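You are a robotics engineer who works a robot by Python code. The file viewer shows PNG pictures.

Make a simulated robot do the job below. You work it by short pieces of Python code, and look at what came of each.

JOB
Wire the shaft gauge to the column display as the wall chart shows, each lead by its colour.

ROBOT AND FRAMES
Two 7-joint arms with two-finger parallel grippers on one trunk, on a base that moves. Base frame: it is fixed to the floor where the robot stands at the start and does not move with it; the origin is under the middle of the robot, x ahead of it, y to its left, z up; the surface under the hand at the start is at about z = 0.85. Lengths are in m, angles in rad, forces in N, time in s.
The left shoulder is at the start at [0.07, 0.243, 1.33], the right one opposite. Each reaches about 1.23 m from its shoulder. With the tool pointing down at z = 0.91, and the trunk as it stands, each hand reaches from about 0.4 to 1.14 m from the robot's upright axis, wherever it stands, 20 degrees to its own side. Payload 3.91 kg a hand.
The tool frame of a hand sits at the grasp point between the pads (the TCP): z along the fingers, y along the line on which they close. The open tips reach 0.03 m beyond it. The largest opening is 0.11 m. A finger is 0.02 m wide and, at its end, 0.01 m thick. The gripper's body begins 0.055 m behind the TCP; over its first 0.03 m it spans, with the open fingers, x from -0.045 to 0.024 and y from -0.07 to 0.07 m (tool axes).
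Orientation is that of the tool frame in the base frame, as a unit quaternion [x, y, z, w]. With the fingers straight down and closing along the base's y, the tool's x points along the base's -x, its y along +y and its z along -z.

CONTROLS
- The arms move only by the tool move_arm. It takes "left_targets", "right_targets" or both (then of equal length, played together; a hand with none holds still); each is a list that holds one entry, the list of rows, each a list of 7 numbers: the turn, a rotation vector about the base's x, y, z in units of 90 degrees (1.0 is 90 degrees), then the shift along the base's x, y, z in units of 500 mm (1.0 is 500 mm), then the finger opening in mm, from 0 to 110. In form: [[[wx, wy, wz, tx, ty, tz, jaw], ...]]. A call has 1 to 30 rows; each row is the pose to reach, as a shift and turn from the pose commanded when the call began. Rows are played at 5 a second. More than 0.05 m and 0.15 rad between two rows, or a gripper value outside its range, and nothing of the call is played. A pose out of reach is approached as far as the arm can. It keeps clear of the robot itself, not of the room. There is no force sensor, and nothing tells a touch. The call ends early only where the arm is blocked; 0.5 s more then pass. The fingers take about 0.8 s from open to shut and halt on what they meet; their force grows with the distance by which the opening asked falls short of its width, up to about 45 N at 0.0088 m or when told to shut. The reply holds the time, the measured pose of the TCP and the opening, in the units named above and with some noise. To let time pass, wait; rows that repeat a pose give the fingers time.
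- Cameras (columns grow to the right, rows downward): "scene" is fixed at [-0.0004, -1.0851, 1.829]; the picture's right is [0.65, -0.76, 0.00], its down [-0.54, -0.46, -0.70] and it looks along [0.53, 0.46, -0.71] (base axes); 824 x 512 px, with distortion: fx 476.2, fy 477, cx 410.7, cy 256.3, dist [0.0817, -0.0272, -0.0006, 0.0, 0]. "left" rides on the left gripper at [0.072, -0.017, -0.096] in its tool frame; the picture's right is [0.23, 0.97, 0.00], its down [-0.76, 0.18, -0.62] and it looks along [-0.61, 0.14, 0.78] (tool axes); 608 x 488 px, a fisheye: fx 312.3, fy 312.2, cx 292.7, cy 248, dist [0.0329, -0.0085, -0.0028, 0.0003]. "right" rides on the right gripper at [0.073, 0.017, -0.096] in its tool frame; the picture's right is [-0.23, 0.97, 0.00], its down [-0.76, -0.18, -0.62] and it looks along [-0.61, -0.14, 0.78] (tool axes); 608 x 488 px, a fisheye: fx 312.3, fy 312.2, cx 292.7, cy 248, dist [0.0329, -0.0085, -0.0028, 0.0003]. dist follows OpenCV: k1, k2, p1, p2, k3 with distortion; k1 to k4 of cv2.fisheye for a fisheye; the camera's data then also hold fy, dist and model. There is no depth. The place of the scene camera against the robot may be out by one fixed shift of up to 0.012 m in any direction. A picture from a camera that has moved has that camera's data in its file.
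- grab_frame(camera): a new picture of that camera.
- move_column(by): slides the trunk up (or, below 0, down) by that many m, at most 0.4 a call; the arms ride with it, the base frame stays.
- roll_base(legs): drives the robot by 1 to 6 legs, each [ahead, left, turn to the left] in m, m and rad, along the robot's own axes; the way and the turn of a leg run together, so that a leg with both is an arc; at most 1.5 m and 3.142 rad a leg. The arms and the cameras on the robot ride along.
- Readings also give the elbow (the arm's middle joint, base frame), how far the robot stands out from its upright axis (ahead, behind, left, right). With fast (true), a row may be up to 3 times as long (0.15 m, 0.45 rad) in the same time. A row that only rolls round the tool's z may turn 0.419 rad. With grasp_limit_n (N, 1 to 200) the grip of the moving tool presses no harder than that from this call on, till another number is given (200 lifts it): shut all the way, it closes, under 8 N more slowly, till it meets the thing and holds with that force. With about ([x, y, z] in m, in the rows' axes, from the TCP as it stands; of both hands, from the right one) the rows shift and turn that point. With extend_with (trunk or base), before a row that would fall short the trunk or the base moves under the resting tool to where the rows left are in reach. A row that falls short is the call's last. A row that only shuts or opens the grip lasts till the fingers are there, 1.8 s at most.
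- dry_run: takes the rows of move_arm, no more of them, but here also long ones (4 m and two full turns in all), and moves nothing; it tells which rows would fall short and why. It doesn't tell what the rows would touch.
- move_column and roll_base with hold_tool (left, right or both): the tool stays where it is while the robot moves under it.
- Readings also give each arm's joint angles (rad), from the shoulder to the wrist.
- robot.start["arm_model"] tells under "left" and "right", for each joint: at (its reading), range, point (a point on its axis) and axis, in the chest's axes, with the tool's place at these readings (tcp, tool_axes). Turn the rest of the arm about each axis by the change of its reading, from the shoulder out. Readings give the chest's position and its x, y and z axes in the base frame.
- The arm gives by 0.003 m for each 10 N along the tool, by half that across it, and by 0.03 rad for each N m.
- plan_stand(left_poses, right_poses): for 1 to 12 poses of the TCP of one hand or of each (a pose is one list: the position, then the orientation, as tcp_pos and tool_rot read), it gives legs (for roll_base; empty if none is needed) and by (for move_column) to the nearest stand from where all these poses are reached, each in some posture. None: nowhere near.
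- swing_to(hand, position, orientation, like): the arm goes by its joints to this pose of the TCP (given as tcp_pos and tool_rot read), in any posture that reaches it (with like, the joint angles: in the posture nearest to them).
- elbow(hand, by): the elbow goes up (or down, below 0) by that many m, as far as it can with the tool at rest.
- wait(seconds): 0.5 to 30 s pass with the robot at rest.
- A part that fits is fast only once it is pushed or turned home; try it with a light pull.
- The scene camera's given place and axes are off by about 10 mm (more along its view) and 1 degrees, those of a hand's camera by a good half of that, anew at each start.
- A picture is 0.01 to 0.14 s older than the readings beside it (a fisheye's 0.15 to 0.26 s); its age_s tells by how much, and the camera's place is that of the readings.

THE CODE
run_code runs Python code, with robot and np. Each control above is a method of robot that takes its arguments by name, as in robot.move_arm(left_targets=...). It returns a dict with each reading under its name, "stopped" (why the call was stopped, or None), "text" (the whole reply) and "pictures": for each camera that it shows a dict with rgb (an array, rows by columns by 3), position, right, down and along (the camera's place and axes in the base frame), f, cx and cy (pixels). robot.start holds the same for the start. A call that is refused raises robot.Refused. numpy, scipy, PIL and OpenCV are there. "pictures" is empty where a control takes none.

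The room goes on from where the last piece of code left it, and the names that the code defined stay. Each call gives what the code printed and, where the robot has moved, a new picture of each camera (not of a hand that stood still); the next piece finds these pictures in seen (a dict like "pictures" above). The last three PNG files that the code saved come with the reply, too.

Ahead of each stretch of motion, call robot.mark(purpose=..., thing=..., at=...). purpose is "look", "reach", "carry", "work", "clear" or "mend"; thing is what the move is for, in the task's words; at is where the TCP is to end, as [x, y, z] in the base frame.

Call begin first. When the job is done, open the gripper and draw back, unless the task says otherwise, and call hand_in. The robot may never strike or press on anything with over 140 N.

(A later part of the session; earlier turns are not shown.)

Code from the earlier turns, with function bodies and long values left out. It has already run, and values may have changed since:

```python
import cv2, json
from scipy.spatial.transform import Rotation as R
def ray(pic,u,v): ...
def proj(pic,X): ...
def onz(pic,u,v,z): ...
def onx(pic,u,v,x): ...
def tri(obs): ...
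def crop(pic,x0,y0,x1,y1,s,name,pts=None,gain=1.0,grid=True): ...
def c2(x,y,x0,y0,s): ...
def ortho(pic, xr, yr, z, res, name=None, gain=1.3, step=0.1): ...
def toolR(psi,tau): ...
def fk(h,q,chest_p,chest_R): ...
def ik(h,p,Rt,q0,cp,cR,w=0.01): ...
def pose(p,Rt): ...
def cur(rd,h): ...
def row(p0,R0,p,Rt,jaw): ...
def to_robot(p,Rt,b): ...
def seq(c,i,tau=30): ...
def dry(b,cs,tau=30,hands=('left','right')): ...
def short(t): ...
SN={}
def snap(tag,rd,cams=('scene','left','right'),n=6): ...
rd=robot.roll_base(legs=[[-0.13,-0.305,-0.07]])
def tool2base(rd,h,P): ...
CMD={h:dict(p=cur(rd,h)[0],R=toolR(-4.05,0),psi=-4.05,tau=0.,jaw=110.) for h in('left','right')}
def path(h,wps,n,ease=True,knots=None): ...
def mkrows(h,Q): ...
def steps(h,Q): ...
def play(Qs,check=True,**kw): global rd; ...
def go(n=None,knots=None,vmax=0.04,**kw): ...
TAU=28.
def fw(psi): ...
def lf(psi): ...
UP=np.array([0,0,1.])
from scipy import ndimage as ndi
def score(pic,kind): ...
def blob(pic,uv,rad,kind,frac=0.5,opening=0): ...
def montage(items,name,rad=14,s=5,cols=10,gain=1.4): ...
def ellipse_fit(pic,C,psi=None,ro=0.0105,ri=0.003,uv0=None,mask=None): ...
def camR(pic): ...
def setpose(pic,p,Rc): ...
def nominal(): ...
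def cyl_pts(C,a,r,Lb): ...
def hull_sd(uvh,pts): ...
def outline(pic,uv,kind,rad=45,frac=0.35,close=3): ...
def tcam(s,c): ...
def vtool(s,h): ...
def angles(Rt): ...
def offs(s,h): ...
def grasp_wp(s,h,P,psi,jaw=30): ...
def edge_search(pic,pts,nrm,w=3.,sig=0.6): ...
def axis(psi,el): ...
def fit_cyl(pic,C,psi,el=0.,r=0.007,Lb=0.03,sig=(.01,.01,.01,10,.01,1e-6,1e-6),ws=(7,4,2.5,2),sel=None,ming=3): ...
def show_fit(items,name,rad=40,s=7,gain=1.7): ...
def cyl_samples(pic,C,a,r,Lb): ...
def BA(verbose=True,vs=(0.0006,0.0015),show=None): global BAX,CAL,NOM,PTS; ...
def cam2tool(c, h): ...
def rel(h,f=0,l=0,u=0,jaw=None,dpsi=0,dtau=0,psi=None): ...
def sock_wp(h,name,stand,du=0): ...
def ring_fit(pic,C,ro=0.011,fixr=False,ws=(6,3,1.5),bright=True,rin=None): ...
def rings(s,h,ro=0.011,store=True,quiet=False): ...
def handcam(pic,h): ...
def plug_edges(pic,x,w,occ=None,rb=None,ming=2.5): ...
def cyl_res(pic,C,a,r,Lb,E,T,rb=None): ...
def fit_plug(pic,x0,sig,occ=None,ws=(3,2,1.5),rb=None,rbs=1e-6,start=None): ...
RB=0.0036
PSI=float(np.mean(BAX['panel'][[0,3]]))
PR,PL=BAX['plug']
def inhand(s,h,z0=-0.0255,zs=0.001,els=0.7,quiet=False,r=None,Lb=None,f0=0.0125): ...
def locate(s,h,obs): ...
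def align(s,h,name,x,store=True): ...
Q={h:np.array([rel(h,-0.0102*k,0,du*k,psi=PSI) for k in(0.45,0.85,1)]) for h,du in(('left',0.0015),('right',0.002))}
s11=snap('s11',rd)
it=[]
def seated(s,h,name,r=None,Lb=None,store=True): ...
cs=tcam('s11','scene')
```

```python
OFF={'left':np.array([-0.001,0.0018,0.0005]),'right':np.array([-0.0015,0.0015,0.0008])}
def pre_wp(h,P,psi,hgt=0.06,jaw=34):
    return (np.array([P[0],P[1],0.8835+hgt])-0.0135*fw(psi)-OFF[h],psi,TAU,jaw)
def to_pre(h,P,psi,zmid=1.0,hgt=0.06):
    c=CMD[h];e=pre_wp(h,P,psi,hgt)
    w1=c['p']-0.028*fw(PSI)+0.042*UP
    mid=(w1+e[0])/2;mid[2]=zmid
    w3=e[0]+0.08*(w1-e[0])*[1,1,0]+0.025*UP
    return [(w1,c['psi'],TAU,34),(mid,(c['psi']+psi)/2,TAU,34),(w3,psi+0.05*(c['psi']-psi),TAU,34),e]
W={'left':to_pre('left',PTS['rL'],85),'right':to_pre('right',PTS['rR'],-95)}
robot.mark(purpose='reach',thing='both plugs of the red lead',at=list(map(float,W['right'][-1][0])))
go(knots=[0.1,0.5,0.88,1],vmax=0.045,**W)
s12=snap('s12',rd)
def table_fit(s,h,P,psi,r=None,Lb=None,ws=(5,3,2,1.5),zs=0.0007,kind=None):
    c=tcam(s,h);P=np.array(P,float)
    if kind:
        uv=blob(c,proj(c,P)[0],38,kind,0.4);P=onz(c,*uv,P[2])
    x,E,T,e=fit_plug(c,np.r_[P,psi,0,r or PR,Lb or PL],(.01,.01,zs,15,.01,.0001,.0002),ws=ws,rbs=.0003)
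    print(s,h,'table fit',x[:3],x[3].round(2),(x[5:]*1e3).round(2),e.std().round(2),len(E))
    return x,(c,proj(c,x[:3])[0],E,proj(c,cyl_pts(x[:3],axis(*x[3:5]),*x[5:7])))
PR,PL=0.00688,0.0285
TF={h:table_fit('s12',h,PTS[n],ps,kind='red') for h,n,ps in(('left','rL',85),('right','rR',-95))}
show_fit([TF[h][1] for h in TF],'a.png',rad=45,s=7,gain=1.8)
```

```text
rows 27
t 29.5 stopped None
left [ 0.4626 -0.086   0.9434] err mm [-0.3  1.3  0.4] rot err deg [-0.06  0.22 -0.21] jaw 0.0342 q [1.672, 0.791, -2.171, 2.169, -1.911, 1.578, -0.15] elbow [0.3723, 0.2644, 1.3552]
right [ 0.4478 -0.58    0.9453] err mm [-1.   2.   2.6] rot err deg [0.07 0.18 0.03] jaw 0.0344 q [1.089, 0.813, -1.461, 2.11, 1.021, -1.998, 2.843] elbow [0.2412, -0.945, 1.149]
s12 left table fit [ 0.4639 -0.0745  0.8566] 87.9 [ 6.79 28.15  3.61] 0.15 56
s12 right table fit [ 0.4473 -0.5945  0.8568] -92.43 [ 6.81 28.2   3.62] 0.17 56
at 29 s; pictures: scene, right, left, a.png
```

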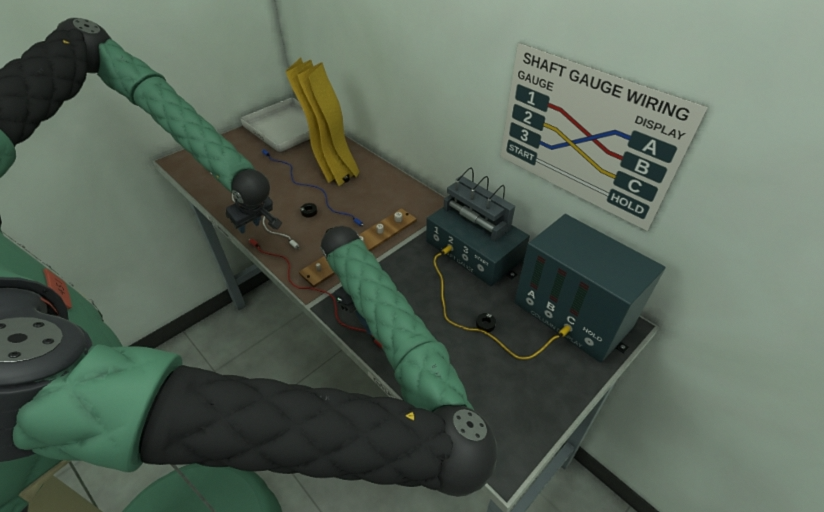

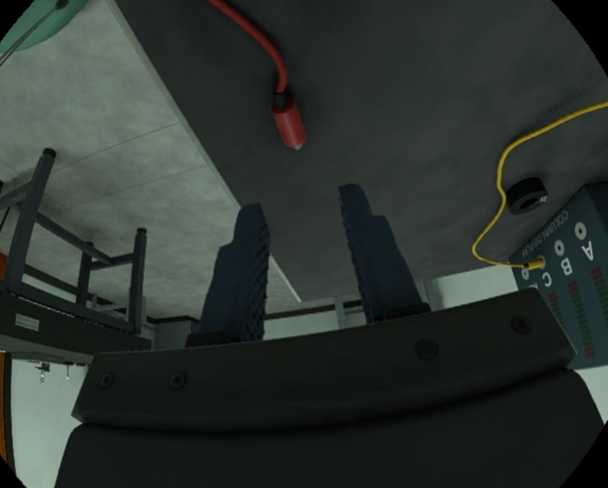

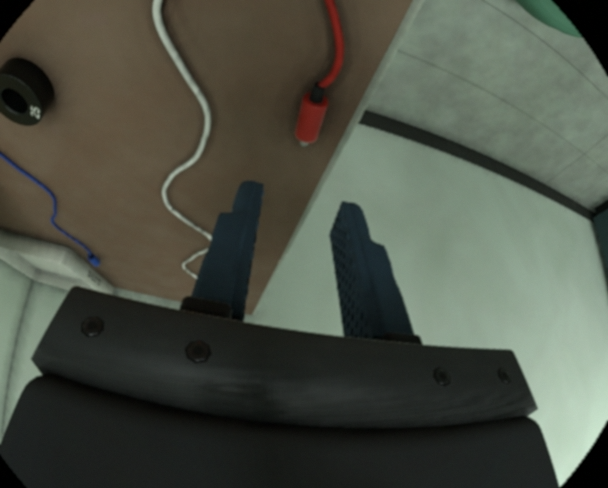

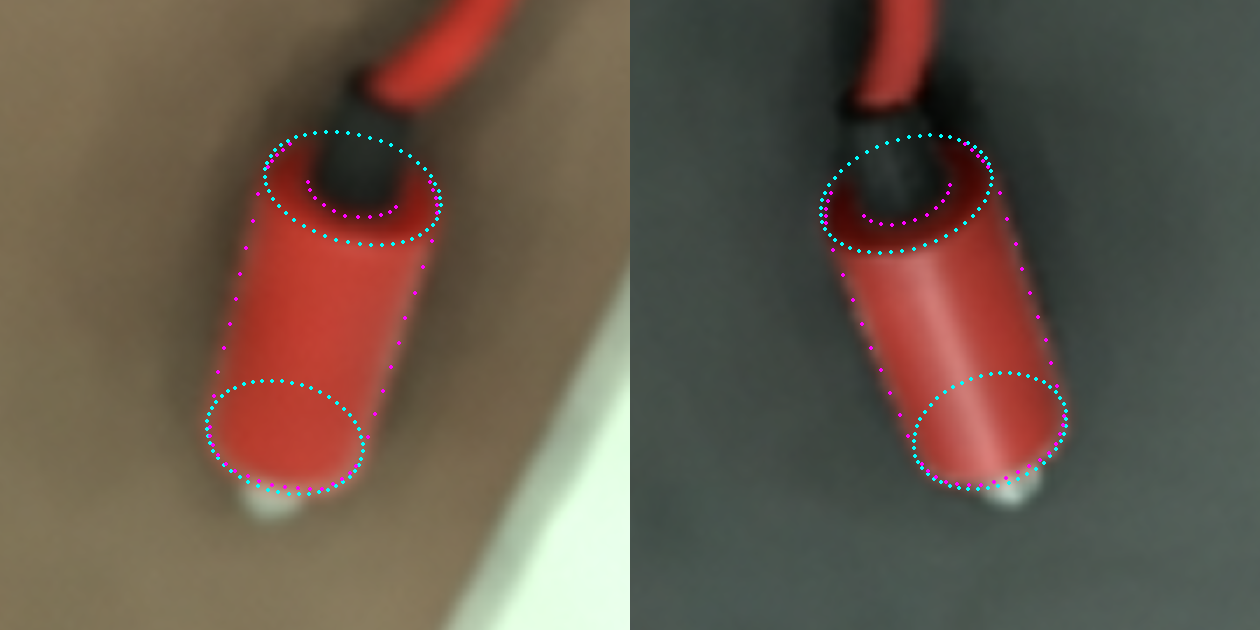

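```python
def grasp_wp(s,h,x,jaw=28,zg=0.8828,gf=0.0135):
    o=offs(s,h);p=np.array([x[0],x[1],zg])-gf*fw(x[3])
    return (p-o[0],x[3]-o[1],TAU-o[2],jaw)
W={h:[grasp_wp('s12',h,TF[h][0])] for h in TF}
robot.mark(purpose='reach',thing='both plugs of the red lead',at=list(map(float,W['right'][0][0])))
go(n=5,**W)
s13=snap('s13',rd)
def between(s,h,r=None,Lb=None,f0=0.0135,z0=-0.026,ws=(5,3,2,1.5)):
    c=handcam(SN[s][h],h);dz=0.8568-vtool(s,h)[0][2]
    x,E,T,e=fit_plug(c,np.r_[f0,0,dz,0,0,r or PR,Lb or PL],(.005,.005,.001,5,.3,.0001,.0002),ws=ws,rbs=.0003)
    print(s,h,'between',(x[:3]*1e3).round(2),'prior z',round(dz*1e3,2),x[3:5].round(2),(x[5:]*1e3).round(2),e.std().round(2),len(E))
    return x,(c,proj(c,x[:3])[0],E,proj(c,cyl_pts(x[:3],axis(*x[3:5]),*x[5:7])))
BT={h:between('s13',h,0.00683,0.0283) for h in TF}
show_fit([BT[h][1] for h in TF],'a.png',rad=45,s=7,gain=1.8)
```

```text
rows 5
t 31.2 stopped None
left [ 0.4611 -0.0882  0.8832] err mm [-1.8  1.1  1. ] rot err deg [-0.14  0.08  0.13] jaw 0.0286 q [1.574, 0.754, -2.182, 2.096, -1.955, 1.538, -0.082] elbow [0.3855, 0.2455, 1.3133]
right [ 0.4478 -0.5817  0.8808] err mm [-0.2  1.6 -0.1] rot err deg [0.25 0.35 0.04] jaw 0.0283 q [1.038, 0.801, -1.517, 2.054, 0.929, -1.915, 2.801] elbow [0.2341, -0.9448, 1.1311]
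s13 left between [ 14.88  -1.57 -25.05] prior z -25.01 [-0.47 -0.02] [ 6.91 28.22  3.43] 0.25 56
s13 right between [ 12.59  -0.44 -24.8 ] prior z -25.89 [0.44 0.15] [ 6.82 28.41  3.68] 0.14 56
at 31 s; pictures: scene, right, left, a.png
```

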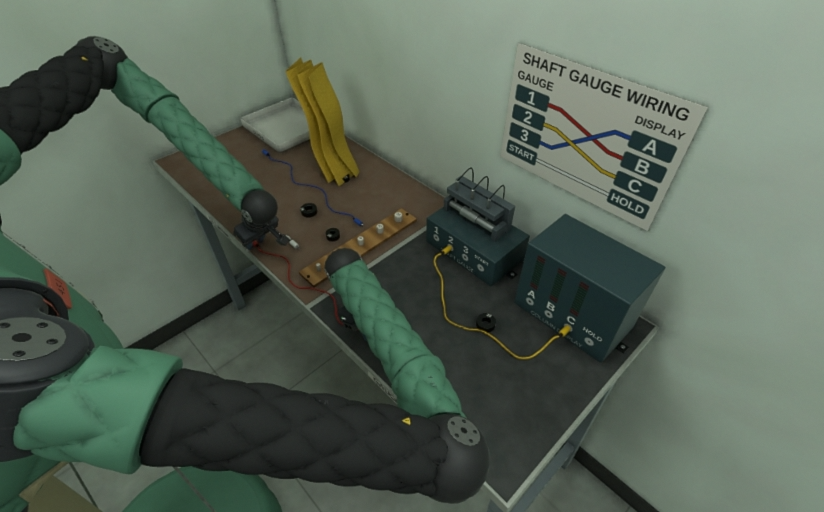

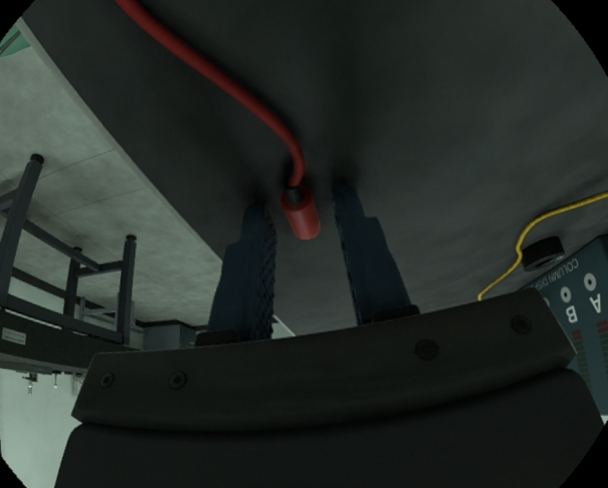

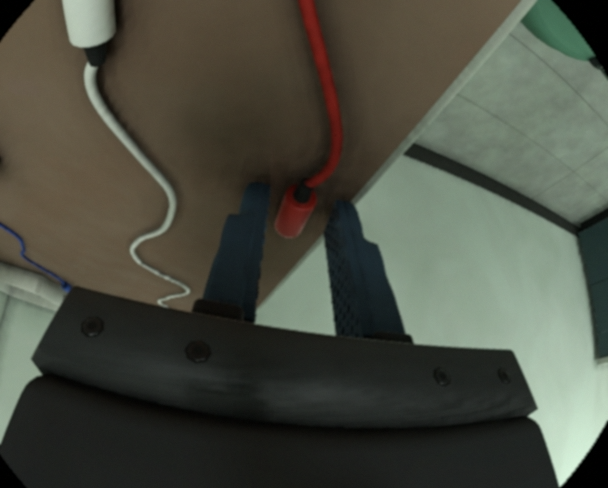

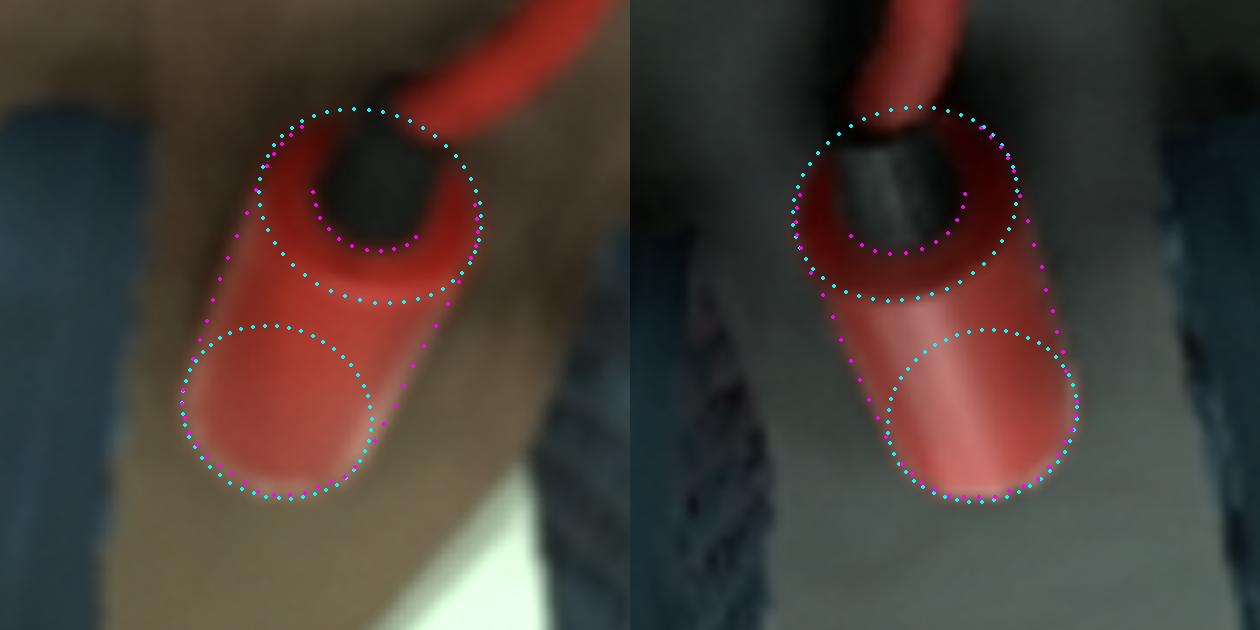

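```python
def close(BT,gf=0.0135,zg=-0.0255):
    Q={}
    for h,(x,_) in BT.items():
        Q[h]=np.array([rel(h,np.clip(x[0]-gf,-.003,.003),np.clip(x[1],-.004,.004),np.clip(x[2]-zg,-.0015,0.0),j) for j in(21,0)])
    return play(Q)
robot.mark(purpose='reach',thing='both plugs of the red lead',at=list(map(float,CMD['right']['p'])))
close(BT)
s14=snap('s14',rd)
IH={h:inhand('s14',h,z0=BT[h][0][2],zs=0.0006,els=0.3,r=0.00683,Lb=0.0283,f0=0.0135)[0] for h in('left','right')}
assert all(0.010<rd[h+'_gripper_width']<0.0145 for h in IH)
OFF={'left':np.array([-0.001,0.002,-0.0002]),'right':np.array([-0.0016,0.0006,0.0003])}
def sock_wp(h,name,gap):
    return (PTS[name]-(gap+0.014+IH[h][0])*fw(PSI)-IH[h][2]*UP-OFF[h],PSI,TAU,0)
A=np.array
cl,cr=CMD['left'],CMD['right']
el,er=sock_wp('left','1',0.018),sock_wp('right','B',0.018)
W={'left':[(cl['p']+[0,-0.012,0.07],84,TAU,0),(A([0.495,-0.26,1.05]),52,TAU,0),(A([0.58,-0.445,0.975]),10,TAU,0),(el[0]-0.05*fw(PSI)+0.002*UP,PSI,TAU,0),el],
   'right':[(cr['p']+[0,0.002,0.07],-87,TAU,0),(A([0.475,-0.70,1.05]),-55,TAU,0),(A([0.545,-0.83,0.975]),-18,TAU,0),(er[0]-0.05*fw(PSI)+0.002*UP,PSI,TAU,0),er]}
kn=[0.1,0.42,0.72,0.93,1]
print([steps(h,path(h,W[h],30,knots=kn)) for h in W])
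robot.mark(purpose='carry',thing='red lead to gauge socket 1 and display socket B',at=list(map(float,er[0])))
if go(n=30,knots=kn,**W):
    s15=snap('s15',rd);it=[]
    for h,n in(('left','1'),('right','B')):
        x,i=inhand('s15',h,z0=IH[h][2],zs=0.0005,els=0.3,r=0.00683,Lb=0.0283,f0=0.0135);it.append(i);align('s15',h,n,x);IH[h]=x
    show_fit(it,'a.png',rad=45,s=7,gain=2)
```

```text
t 31.9 stopped None
left [ 0.4636 -0.0862  0.8831] err mm [-0.9  1.8  0.9] rot err deg [-0.14  0.24  0.17] jaw 0.012 q [1.576, 0.757, -2.182, 2.093, -1.955, 1.536, -0.089] elbow [0.3849, 0.247, 1.3142]
right [ 0.4471 -0.5809  0.8823] err mm [-0.5  1.5  1.4] rot err deg [ 0.16 -0.08 -0.02] jaw 0.0121 q [1.038, 0.801, -1.517, 2.058, 0.923, -1.915, 2.805] elbow [0.2341, -0.9448, 1.1311]
s14 left in hand [ 13.29   0.04 -25.34] [ 0.67 -0.02] [ 6.81 28.29  3.54] 0.22 38
s14 right in hand [ 12.29   0.18 -24.58] [-0.39  0.23] [ 6.82 28.31  3.64] 0.16 38
[(np.float64(0.03690864048386145), 0.12164848079959167), (np.float64(0.030772364022169336), 0.10718350236319796)]
rows 30
t 39.1 stopped None
left [ 0.7487 -0.4896  0.9205] err mm [-1.   1.5  1.5] rot err deg [-0.09 -0.04  0.23] jaw 0.012 q [1.602, 0.147, -2.084, 1.4, -2.018, 0.956, -1.639] elbow [0.4857, -0.0636, 1.328]
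right [ 0.7112 -0.8656  0.9202] err mm [-2.7  2.4  2.4] rot err deg [0.19 0.06 0.06] jaw 0.012 q [1.283, 1.056, -1.609, 1.552, 1.103, -0.874, 0.702] elbow [0.1645, -1.0278, 1.2477]
s15 left in hand [ 10.35  -0.89 -23.94] [0.89 5.64] [ 6.88 28.34  2.93] 0.35 30
left 1 rings {'1': 0.5, '2': 0.25, '3': 0.15, 'START': 0.15} res 0.08 corr [-1.2 -1.2 -1. ] | face-socket f,l,u mm [-19.94  -2.21   2.02] tip l,u [-2.08  2.82] yaw,pitch [0.97 5.75]
s15 right in hand [  9.98   0.76 -23.15] [-1.29  3.77] [ 6.84 28.34  3.72] 0.58 32
right B rings {'A': 0.15, 'B': 0.5, 'C': 0.25, 'HOLD': 0.15} res 0.28 corr [ 0.4 -1.7 -1.3] | face-socket f,l,u mm [-20.95   1.04   1.9 ] tip l,u [0.88 2.39] yaw,pitch [-1.11  3.55]
at 39 s; pictures: scene, right, left, a.png
```

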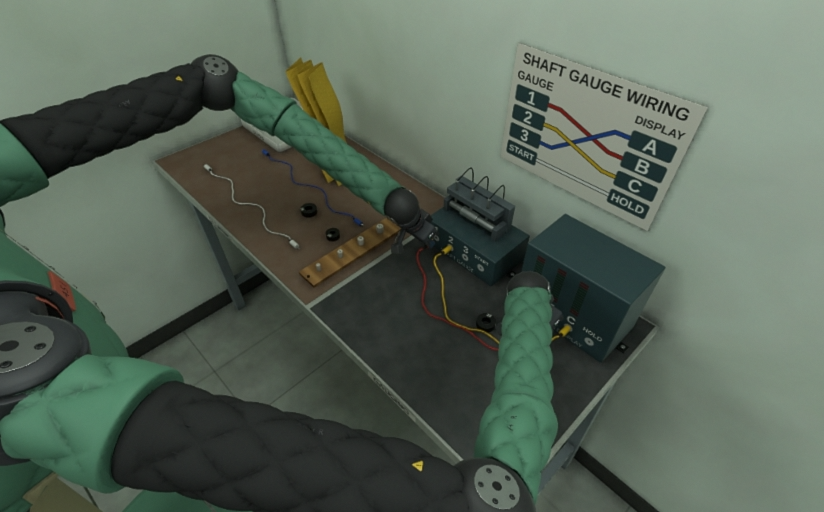

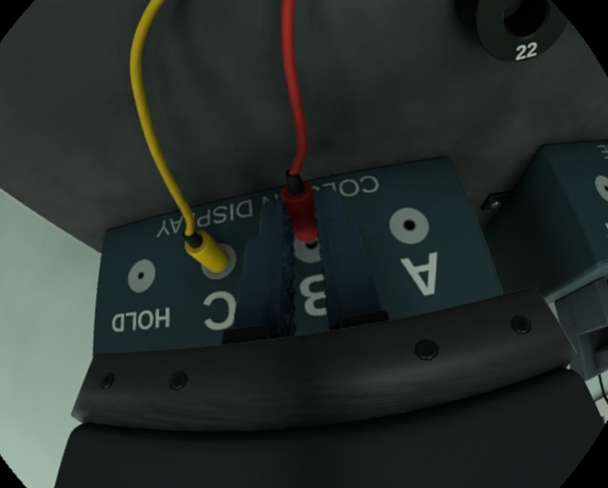

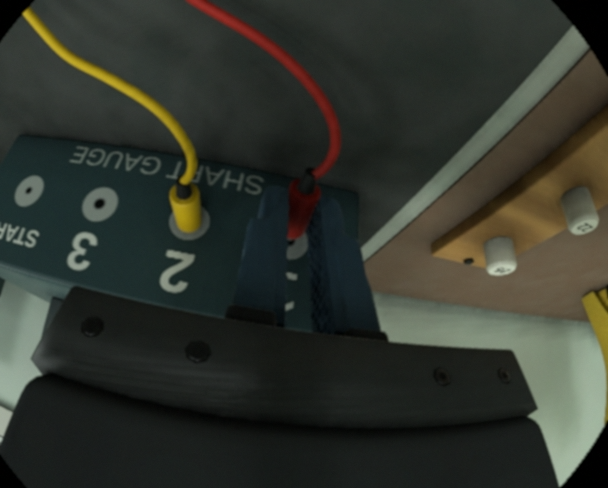

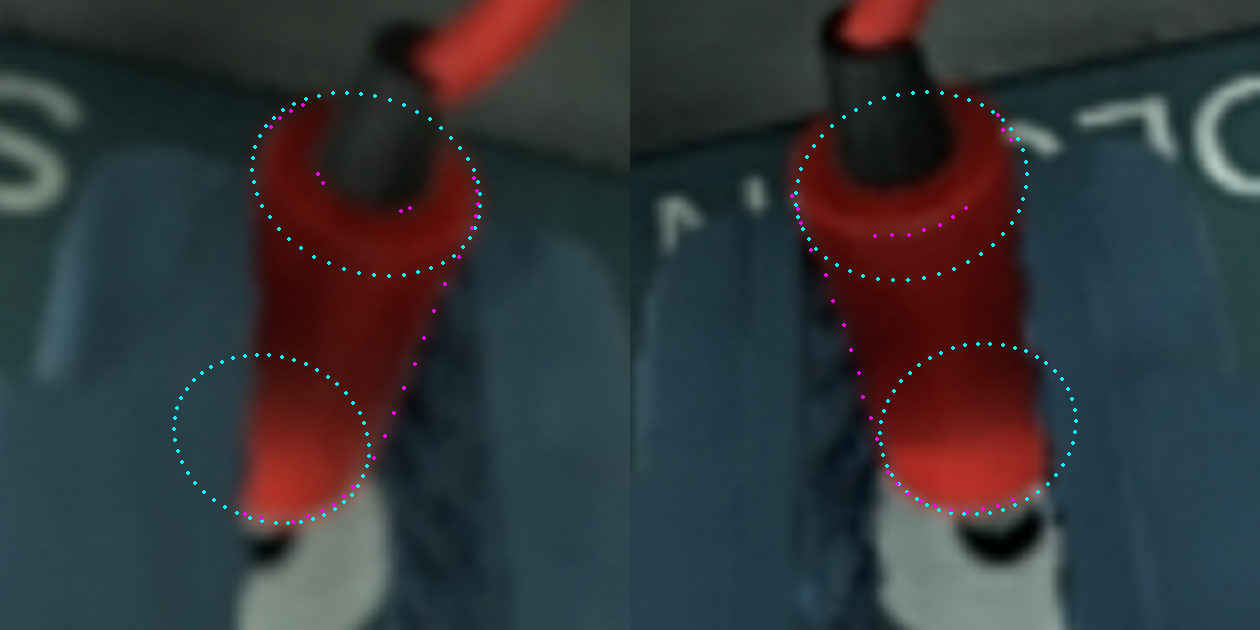

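```python
def inhand2(s,h,x0,els=10,ps=0.0015,r=0.00683,Lb=0.0283,starts=(0,4,8,12,16,20),piv=None,quiet=False):
    c=handcam(SN[s][h],h);best=None
    piv=np.array([0.009,x0[1],x0[2]]) if piv is None else piv
    for el in starts:
        st_=np.r_[piv+axis(0,el)*(x0[0]-piv[0]),0,el]
        x,E,T,e=fit_plug(c,np.r_[st_[0],0,st_[2],0,el,r,Lb],(.003,.0004,ps,0.7,els,.00008,.00008),occ=-1 if h=='left' else 1,rbs=.0001,ws=(2.5,1.5,1.5))
        sc=np.sum(np.exp(-(e/0.35)**2))
        if not quiet:print('  ',el,(x[:3]*1e3).round(2),x[3:5].round(2),round(sc,1),len(E))
        if best is None or sc>best[0]:best=(sc,x,E,T,e)
    sc,x,E,T,e=best;print(s,h,'in hand',(x[:3]*1e3).round(2),x[3:5].round(2),(x[5:]*1e3).round(2),e.std().round(2),len(E))
    return x,(c,proj(c,x[:3])[0],E,proj(c,cyl_pts(x[:3],axis(*x[3:5]),*x[5:7])))
IH14={h:inhand('s14',h,z0=BT[h][0][2],zs=0.0006,els=0.3,r=0.00683,Lb=0.0283,f0=0.0135)[0] for h in('left','right')}
it=[]
for h,n in(('left','1'),('right','B')):
    x,i=inhand2('s15',h,IH14[h]);it.append(i);IH[h]=x;align('s15',h,n,x,store=False)
show_fit(it,'a.png',rad=45,s=7,gain=2.6)
show_fit([(SN['s14'][h],(300,208),[],[]) for h in('left','right')],'b.png',rad=45,s=7,gain=2.2)
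crop(s15['scene'],380,200,620,400,5,'c.png',gain=1.5)
```

```text
s14 left in hand [ 13.29   0.04 -25.34] [ 0.67 -0.02] [ 6.81 28.29  3.54] 0.22 38
s14 right in hand [ 12.29   0.18 -24.58] [-0.39  0.23] [ 6.82 28.31  3.64] 0.16 38
   0 [ 13.4   -0.22 -26.05] [ 0.12 10.66] 27.6 38
   4 [ 13.37  -0.22 -26.03] [ 0.14 10.66] 27.7 38
   8 [ 13.31  -0.23 -26.  ] [ 0.15 10.63] 27.5 38
   12 [ 13.21  -0.23 -25.72] [ 0.25 11.66] 28.6 32
   16 [ 10.94  -1.08 -22.91] [-1.43 16.8 ] 22.4 30
   20 [ 10.17  -1.31 -22.06] [-1.79 18.19] 20.9 30
s15 left in hand [ 13.21  -0.23 -25.72] [ 0.25 11.66] [ 6.83 28.3   3.61] 0.12 32
left 1 rings {'1': 0.5, '2': 0.25, '3': 0.15, 'START': 0.15} res 0.08 corr [-1.2 -1.2 -1. ] | face-socket f,l,u mm [-17.3   -1.71   1.69] tip l,u [-1.66  3.33] yaw,pitch [ 0.34 11.7 ]
   0 [ 10.44   0.74 -23.39] [-1.26  4.46] 16.9 31
   4 [ 10.75   0.64 -23.66] [-1.01  5.18] 17.5 32
   8 [ 13.27   0.15 -26.05] [ 0.22 13.16] 21.5 28
   12 [ 12.96   0.2  -25.88] [ 0.05 12.94] 31.3 39
   16 [  9.26   1.1  -21.65] [ 2.03 20.34] 19.2 33
   20 [  9.12   1.15 -21.42] [ 2.16 20.86] 17.3 33
s15 right in hand [ 12.96   0.2  -25.88] [ 0.05 12.94] [ 6.79 28.3   3.62] 0.23 39
right B rings {'A': 0.15, 'B': 0.5, 'C': 0.25, 'HOLD': 0.15} res 0.28 corr [ 0.4 -1.7 -1.3] | face-socket f,l,u mm [-18.29   0.81   1.37] tip l,u [0.84 3.13] yaw,pitch [ 0.19 12.61]
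at 39 s; pictures: a.png, b.png, c.png
```

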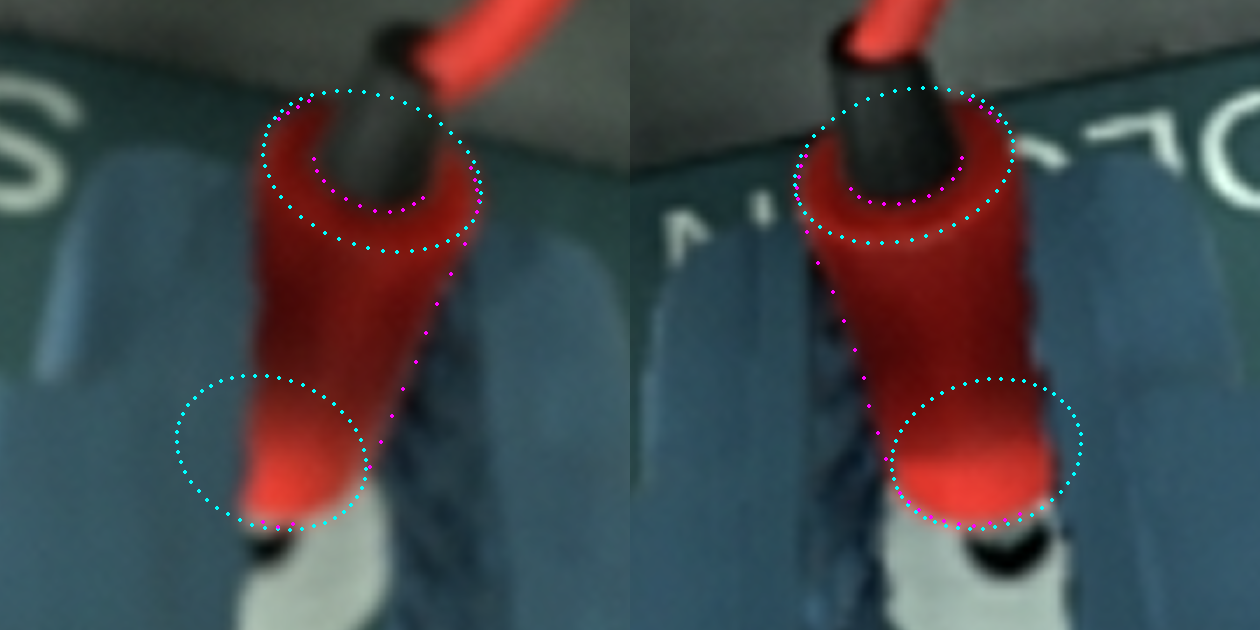

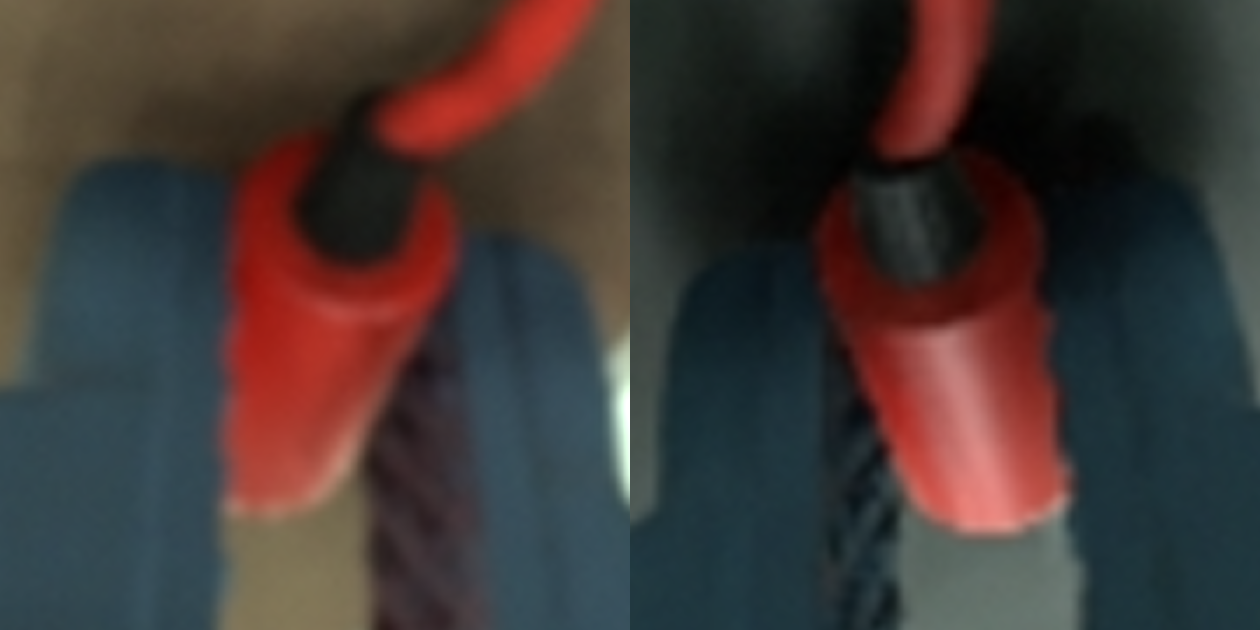

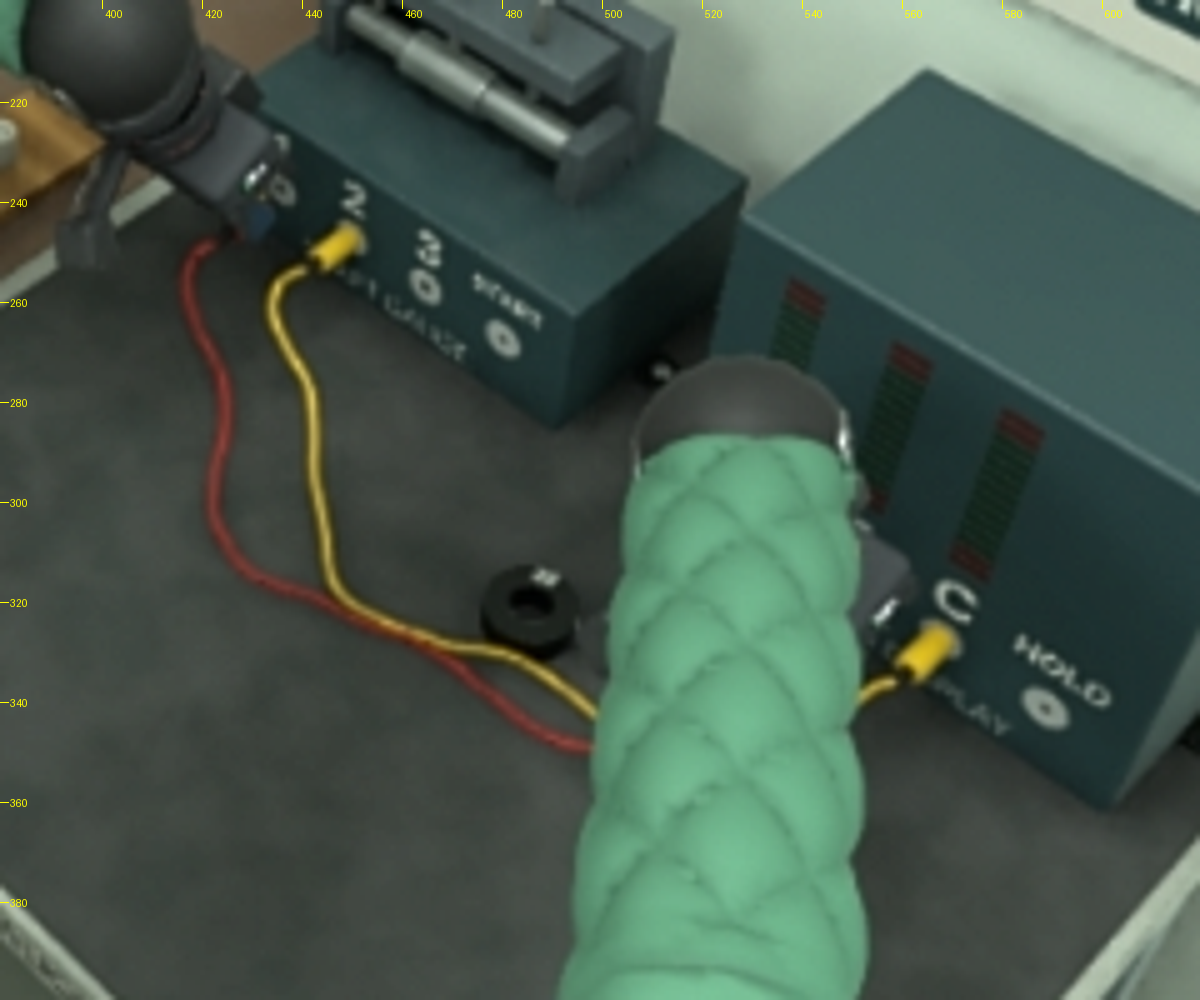

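```python
def pose_now(s,h):
    obs,fs=rings(s,h,store=False,quiet=True);obs={k:v for k,v in obs.items() if v[2]<0.4} if sum(v[2]<0.4 for v in obs.values())>=2 else obs
    c,d,mx=locate(s,h,obs);p,Rt=cam2tool(c,h);return p,Rt@toolR(0,TAU).T,c
def state(s,h,name,x,pin=0.0095,hl=0.014):
    p,M,c=pose_now(s,h);a=M@axis(*x[3:5]);F=np.stack([fw(PSI),lf(PSI),UP])
    face=F@(p+M@x[:3]+a*hl-PTS[name]);tip=face+F@a*pin;body=F@(p+M@toolR(0,TAU)@[-0.045,0,-0.055]-PTS[name])
    print(h,name,'face',(face*1e3).round(2),'tip',(tip*1e3).round(2),'yaw,pitch',np.degrees(np.arcsin((F@a)[1:])).round(2),'body f',round(body[0]*1e3,1))
    return dict(p=p,M=M,face=face,tip=tip,pitch=np.degrees(np.arcsin(a[2])),t=x[:3]+axis(*x[3:5])*(hl+pin),F=F)
def tip_to(h,stt,name,f,l,u,theta=0):
    M2=R.from_rotvec(lf(PSI)*np.radians(theta)).as_matrix()@stt['M']
    p2=PTS[name]+stt['F'].T@[f,l,u]-M2@stt['t'];c=CMD[h]
    return (c['p']+p2-stt['p'],c['psi'],c['tau']-theta,0)
W={}
for h,n,th in(('left','1',11.5),('right','B',5.5)):
    stt=state('s15',h,n,IH[h]);W[h]=[tip_to(h,stt,n,-0.0035,0,0.0005,th)]
print(W)
robot.mark(purpose='carry',thing='level the red plugs on the axes of sockets 1 and B',at=list(map(float,W['right'][0][0])))
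go(n=4,**W)
s16=snap('s16',rd);it=[];ST={}
for h,n in(('left','1'),('right','B')):
    x,i=inhand2('s16',h,IH14[h],starts=(9,11,13,15),quiet=True);it.append(i);IH[h]=x;ST[h]=state('s16',h,n,x)
show_fit(it,'a.png',rad=45,s=7,gain=2.6)
```

```text
left 1 face [-17.26  -1.72   1.69] tip [-7.96 -1.67  3.63] yaw,pitch [ 0.34 11.78] body f -30.5
right B face [-18.28   0.83   1.37] tip [-9.01  0.86  3.46] yaw,pitch [ 0.18 12.72] body f -30.6
{'left': [(array([ 0.7592, -0.4904,  0.9227]), np.float64(-5.56490378311938), np.float64(16.5), 0)], 'right': [(array([ 0.7215, -0.8696,  0.9182]), np.float64(-5.56490378311938), np.float64(22.5), 0)]}
rows 4
t 40.3 stopped None
left [ 0.7576 -0.489   0.9221] err mm [-1.6  1.4 -0.6] rot err deg [ 0.15  0.15 -0.2 ] jaw 0.012 q [1.574, 0.136, -2.018, 1.285, -1.738, 1.025, -1.911] elbow [0.4907, -0.0684, 1.318]
right [ 0.7211 -0.8664  0.9188] err mm [-0.4  3.2  0.6] rot err deg [0.17 0.32 0.1 ] jaw 0.012 q [1.302, 1.019, -1.607, 1.489, 1.213, -0.96, 0.616] elbow [0.1841, -1.0149, 1.2465]
s16 left in hand [ 13.96   0.06 -26.58] [ 0.76 10.54] [ 6.82 28.29  3.56] 0.2 38
left 1 face [-11.82   0.74  -0.62] tip [-2.32  0.84 -0.82] yaw,pitch [ 0.61 -1.23] body f -6.2
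s16 right in hand [ 12.02   0.47 -24.45] [ 0.75 16.39] [ 6.8  28.31  3.6 ] 0.27 33
right B face [-14.09   1.44   0.98] tip [-4.75  1.58  2.71] yaw,pitch [ 0.82 10.51] body f -16.3
at 40 s; pictures: scene, right, left, a.png
```

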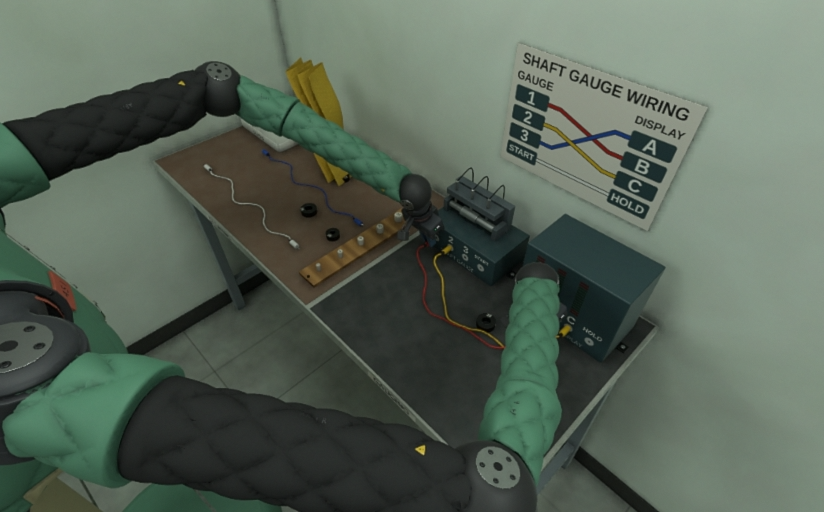

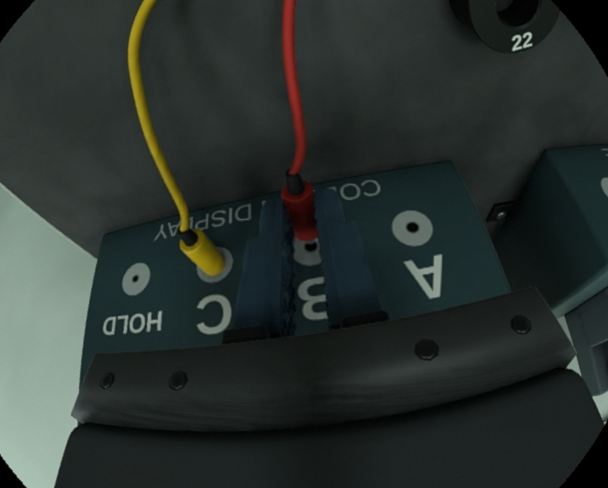

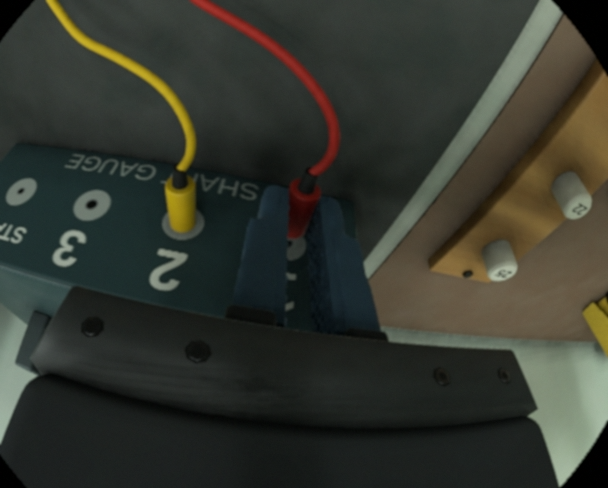

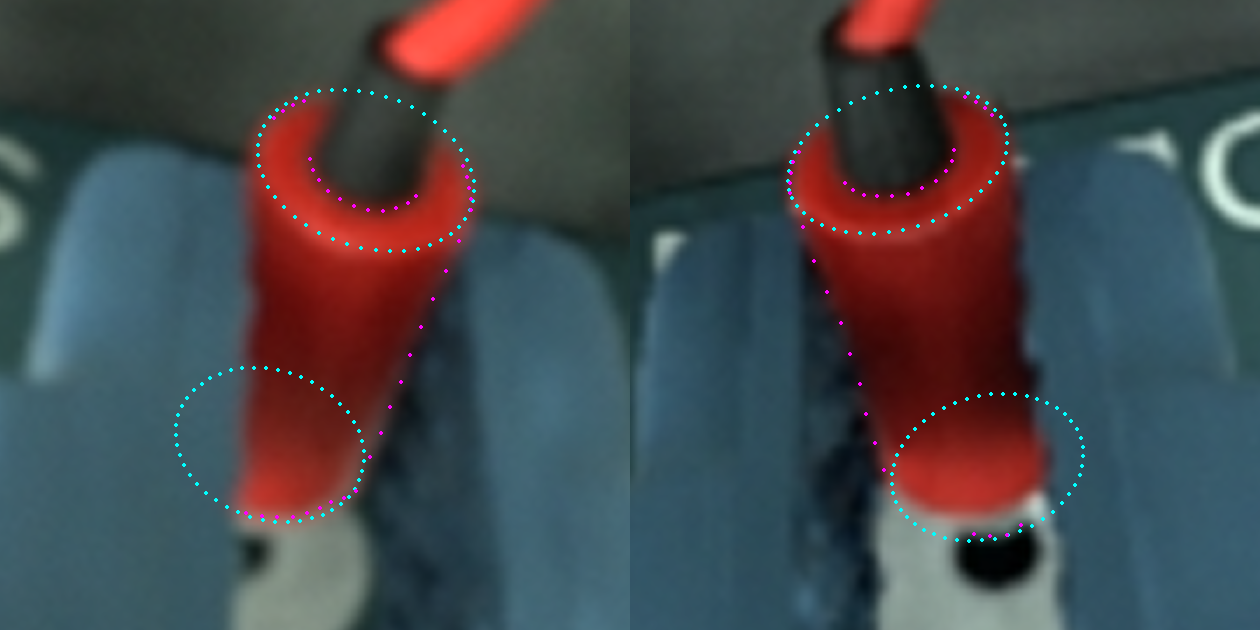

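```python
EW=[0.8,1.2]
def edge_search(pic,pts,nrm,w=3.,sig=0.6,ew=(0.8,1.2)):
    t=np.arange(-w-1,w+1.01,.25);G=pts[:,None,:]+t[None,:,None]*nrm[:,None,:];tg=np.stack([-nrm[:,1],nrm[:,0]],1)
    img=pic['f32'].astype(np.float32)
    I=np.mean([cv2.remap(img,(G+k*tg[:,None,:])[...,0].astype(np.float32),(G+k*tg[:,None,:])[...,1].astype(np.float32),cv2.INTER_CUBIC) for k in(-.7,0,.7)],0)
    I=np.concatenate([I.mean(2,keepdims=True)*ew[0],(I-I.mean(2,keepdims=True))*ew[1]],2)
    g=np.linalg.norm(ndi.gaussian_filter1d(I,sig*4,axis=1,order=1,mode='nearest'),axis=2)*4
    gi=g[:,4:-4];k=gi.argmax(1)+4;ar=np.arange(len(k));a,b,c=g[ar,k-1],g[ar,k],g[ar,k+1]
    tt=t[k]+.25*np.clip(.5*(a-c)/np.minimum(a-2*b+c,-1e-6),-1,1)
    return pts+tt[:,None]*nrm,b,(np.abs(tt)<w-.2)
def plug_edges(pic,x,w,occ=None,rb=None,ming=2.0):
    rb=RB if rb is None else rb
    C,a,r,Lb=x[:3],axis(*x[3:5]),x[5],x[6]
    v=pic['position']-C;vp=v-(v@a)*a;D=np.linalg.norm(vp);e1=vp/D;e2=np.cross(a,e1);th=np.arccos(r/D)
    P=[];N=[];T=[];rad=lambda t:np.cos(t)*e1+np.sin(t)*e2
    side=lambda t:rad(t)@np.cross(UP,a)
    for s in(-1,1):
        hid=occ is not None and side(s*th)*occ>0
        if not hid:
            for l in np.linspace(-.4,.4,9):P.append(C+a*l*Lb+r*rad(s*th));N.append(a);T.append(0)
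        for t in((1.2,1.3,1.4,1.5) if hid else(1.0,1.1,1.2,1.3,1.4)):P.append(C-a*Lb/2+r*rad(s*th*t));N.append(np.cross(a,rad(s*th*t)));T.append(1)
    for t in np.linspace(-th*.9,th*.9,17):
        if occ is None or side(t)*occ<0.3:P.append(C+a*Lb/2+r*rad(t));N.append(np.cross(a,rad(t)));T.append(1)
    for t in np.linspace(-1.3,1.3,11):P.append(C-a*Lb/2+rb*rad(t));N.append(np.cross(a,rad(t)));T.append(3)
    P,N,T=np.array(P),np.array(N),np.array(T);uv=proj(pic,P);tg=proj(pic,P+N*1e-4)-uv;tg/=np.linalg.norm(tg,axis=1)[:,None]
    E,g,ok=edge_search(pic,uv,np.stack([-tg[:,1],tg[:,0]],1),w,ew=EW);ok&=g>ming
    return E[ok],T[ok]
EW[:]=[0.1,1.4]
for h in('left','right'):
    between('s13',h,0.00683,0.0283);inhand('s14',h,z0=BT[h][0][2],zs=0.0006,els=0.3,r=0.00683,Lb=0.0283,f0=0.0135)
for s in('s15','s16'):
  it=[]
  for h,n in(('left','1'),('right','B')):
    x,i=inhand2(s,h,IH14[h],starts=(9,11,13),quiet=True,ps=0.0007);it.append(i);IH[h]=x;ST[h]=state(s,h,n,x)
show_fit(it,'a.png',rad=45,s=7,gain=2.6)
```

```text
s13 left between [ 15.37  -1.48 -25.62] prior z -25.01 [-0.68 -0.05] [ 6.79 28.27  3.62] 0.15 56
s14 left in hand [ 13.6   -0.04 -25.62] [ 0.04 -0.14] [ 6.81 28.29  3.59] 0.18 38
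s13 right between [ 12.58  -0.47 -24.86] prior z -25.89 [0.41 0.14] [ 6.8  28.42  3.74] 0.12 56
s14 right in hand [ 12.39   0.2  -24.63] [-0.29  0.21] [ 6.82 28.31  3.64] 0.14 38
s15 left in hand [ 12.86  -0.34 -25.69] [-0.03 10.57] [ 6.8  28.29  3.59] 0.17 38
left 1 face [-17.56  -1.9    1.46] tip [-8.23 -1.89  3.22] yaw,pitch [ 0.06 10.7 ] body f -30.5
s15 right in hand [ 12.26   0.26 -25.43] [-0.   12.68] [ 6.74 28.29  3.61] 0.23 39
right B face [-18.97   0.88   1.76] tip [-9.69  0.9   3.81] yaw,pitch [ 0.13 12.46] body f -30.6
s16 left in hand [ 13.39  -0.2  -26.08] [ 0.02 10.9 ] [ 6.8  28.29  3.54] 0.12 38
left 1 face [-12.28   0.3    0.07] tip [-2.78  0.28 -0.07] yaw,pitch [-0.11 -0.87] body f -6.2
s16 right in hand [ 12.7    0.2  -25.75] [ 0.03 12.81] [ 6.73 28.29  3.6 ] 0.24 39
right B face [-13.41   1.01  -1.25] tip [-3.98  1.03 -0.1 ] yaw,pitch [0.14 6.94] body f -16.3
at 40 s; pictures: a.png
```

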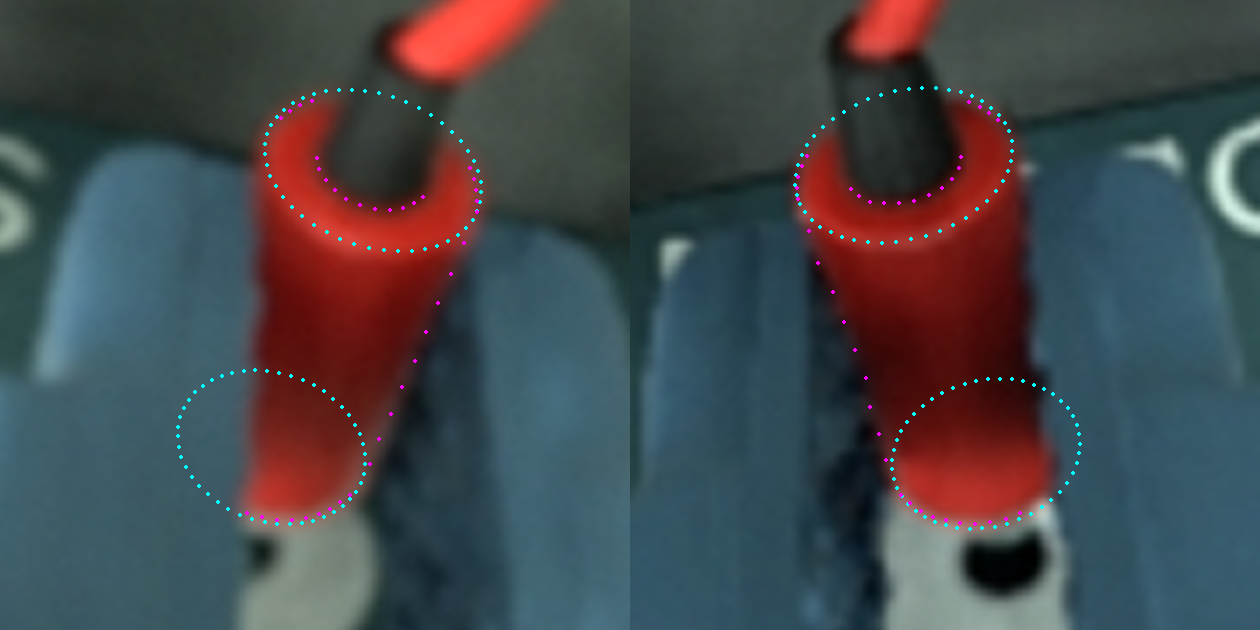

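```python
Q={}
for h,ups in(('left',[0,0,0,0,-.0003,-.0005]),('right',[0,0,0,.0007,.0015,.0018])):
    t=ST[h]['tip']
    Q[h]=np.array([rel(h,d-t[0],-t[1],0.0004-t[2]+u,psi=PSI) for d,u in zip((-0.002,0.0,0.0025,0.0045,0.0065,0.009),ups)])
robot.mark(purpose='work',thing='red plugs into sockets 1 and B',at=list(map(float,Q['right'][-1][:3])))
play(Q)
s17=snap('s17',rd);it=[];print(rd['chest position'])
for h,n in(('left','1'),('right','B')):
    x,i=inhand2('s17',h,IH14[h],starts=(3,5,7,9,11,13,15),quiet=True,ps=0.0007);it.append(i);IH[h]=x;ST[h]=state('s17',h,n,x)
show_fit(it,'a.png',rad=45,s=7,gain=2.6)
```

```text
t 41.9 stopped None
left [ 0.7664 -0.4893  0.9241] err mm [-4.4  2.5  1.4] rot err deg [ 0.41  0.95 -0.17] jaw 0.012 q [1.564, 0.124, -2.009, 1.241, -1.714, 1.033, -1.951] elbow [0.487, -0.0752, 1.3135]
right [ 0.7275 -0.8679  0.9208] err mm [-6.8  4.   0.3] rot err deg [0.43 1.48 0.26] jaw 0.012 q [1.302, 0.997, -1.6, 1.445, 1.246, -0.977, 0.578] elbow [0.1913, -1.0078, 1.2441]
[-0.1288, -0.3143, 1.3307]
s17 left in hand [ 13.    -0.32 -25.88] [-0.18 11.45] [ 6.81 28.3   3.52] 0.15 38
left 1 face [-6.47 -0.09  1.53] tip [ 3.03 -0.16  1.38] yaw,pitch [-0.43 -0.89] body f 0.8
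s17 right in hand [ 12.79   0.21 -25.72] [ 0.09 13.1 ] [ 6.69 28.29  3.62] 0.19 39
right B face [-5.25  0.28  0.09] tip [4.2  0.35 1.1 ] yaw,pitch [0.41 6.05] body f -6.3
at 42 s; pictures: scene, right, left, a.png
```

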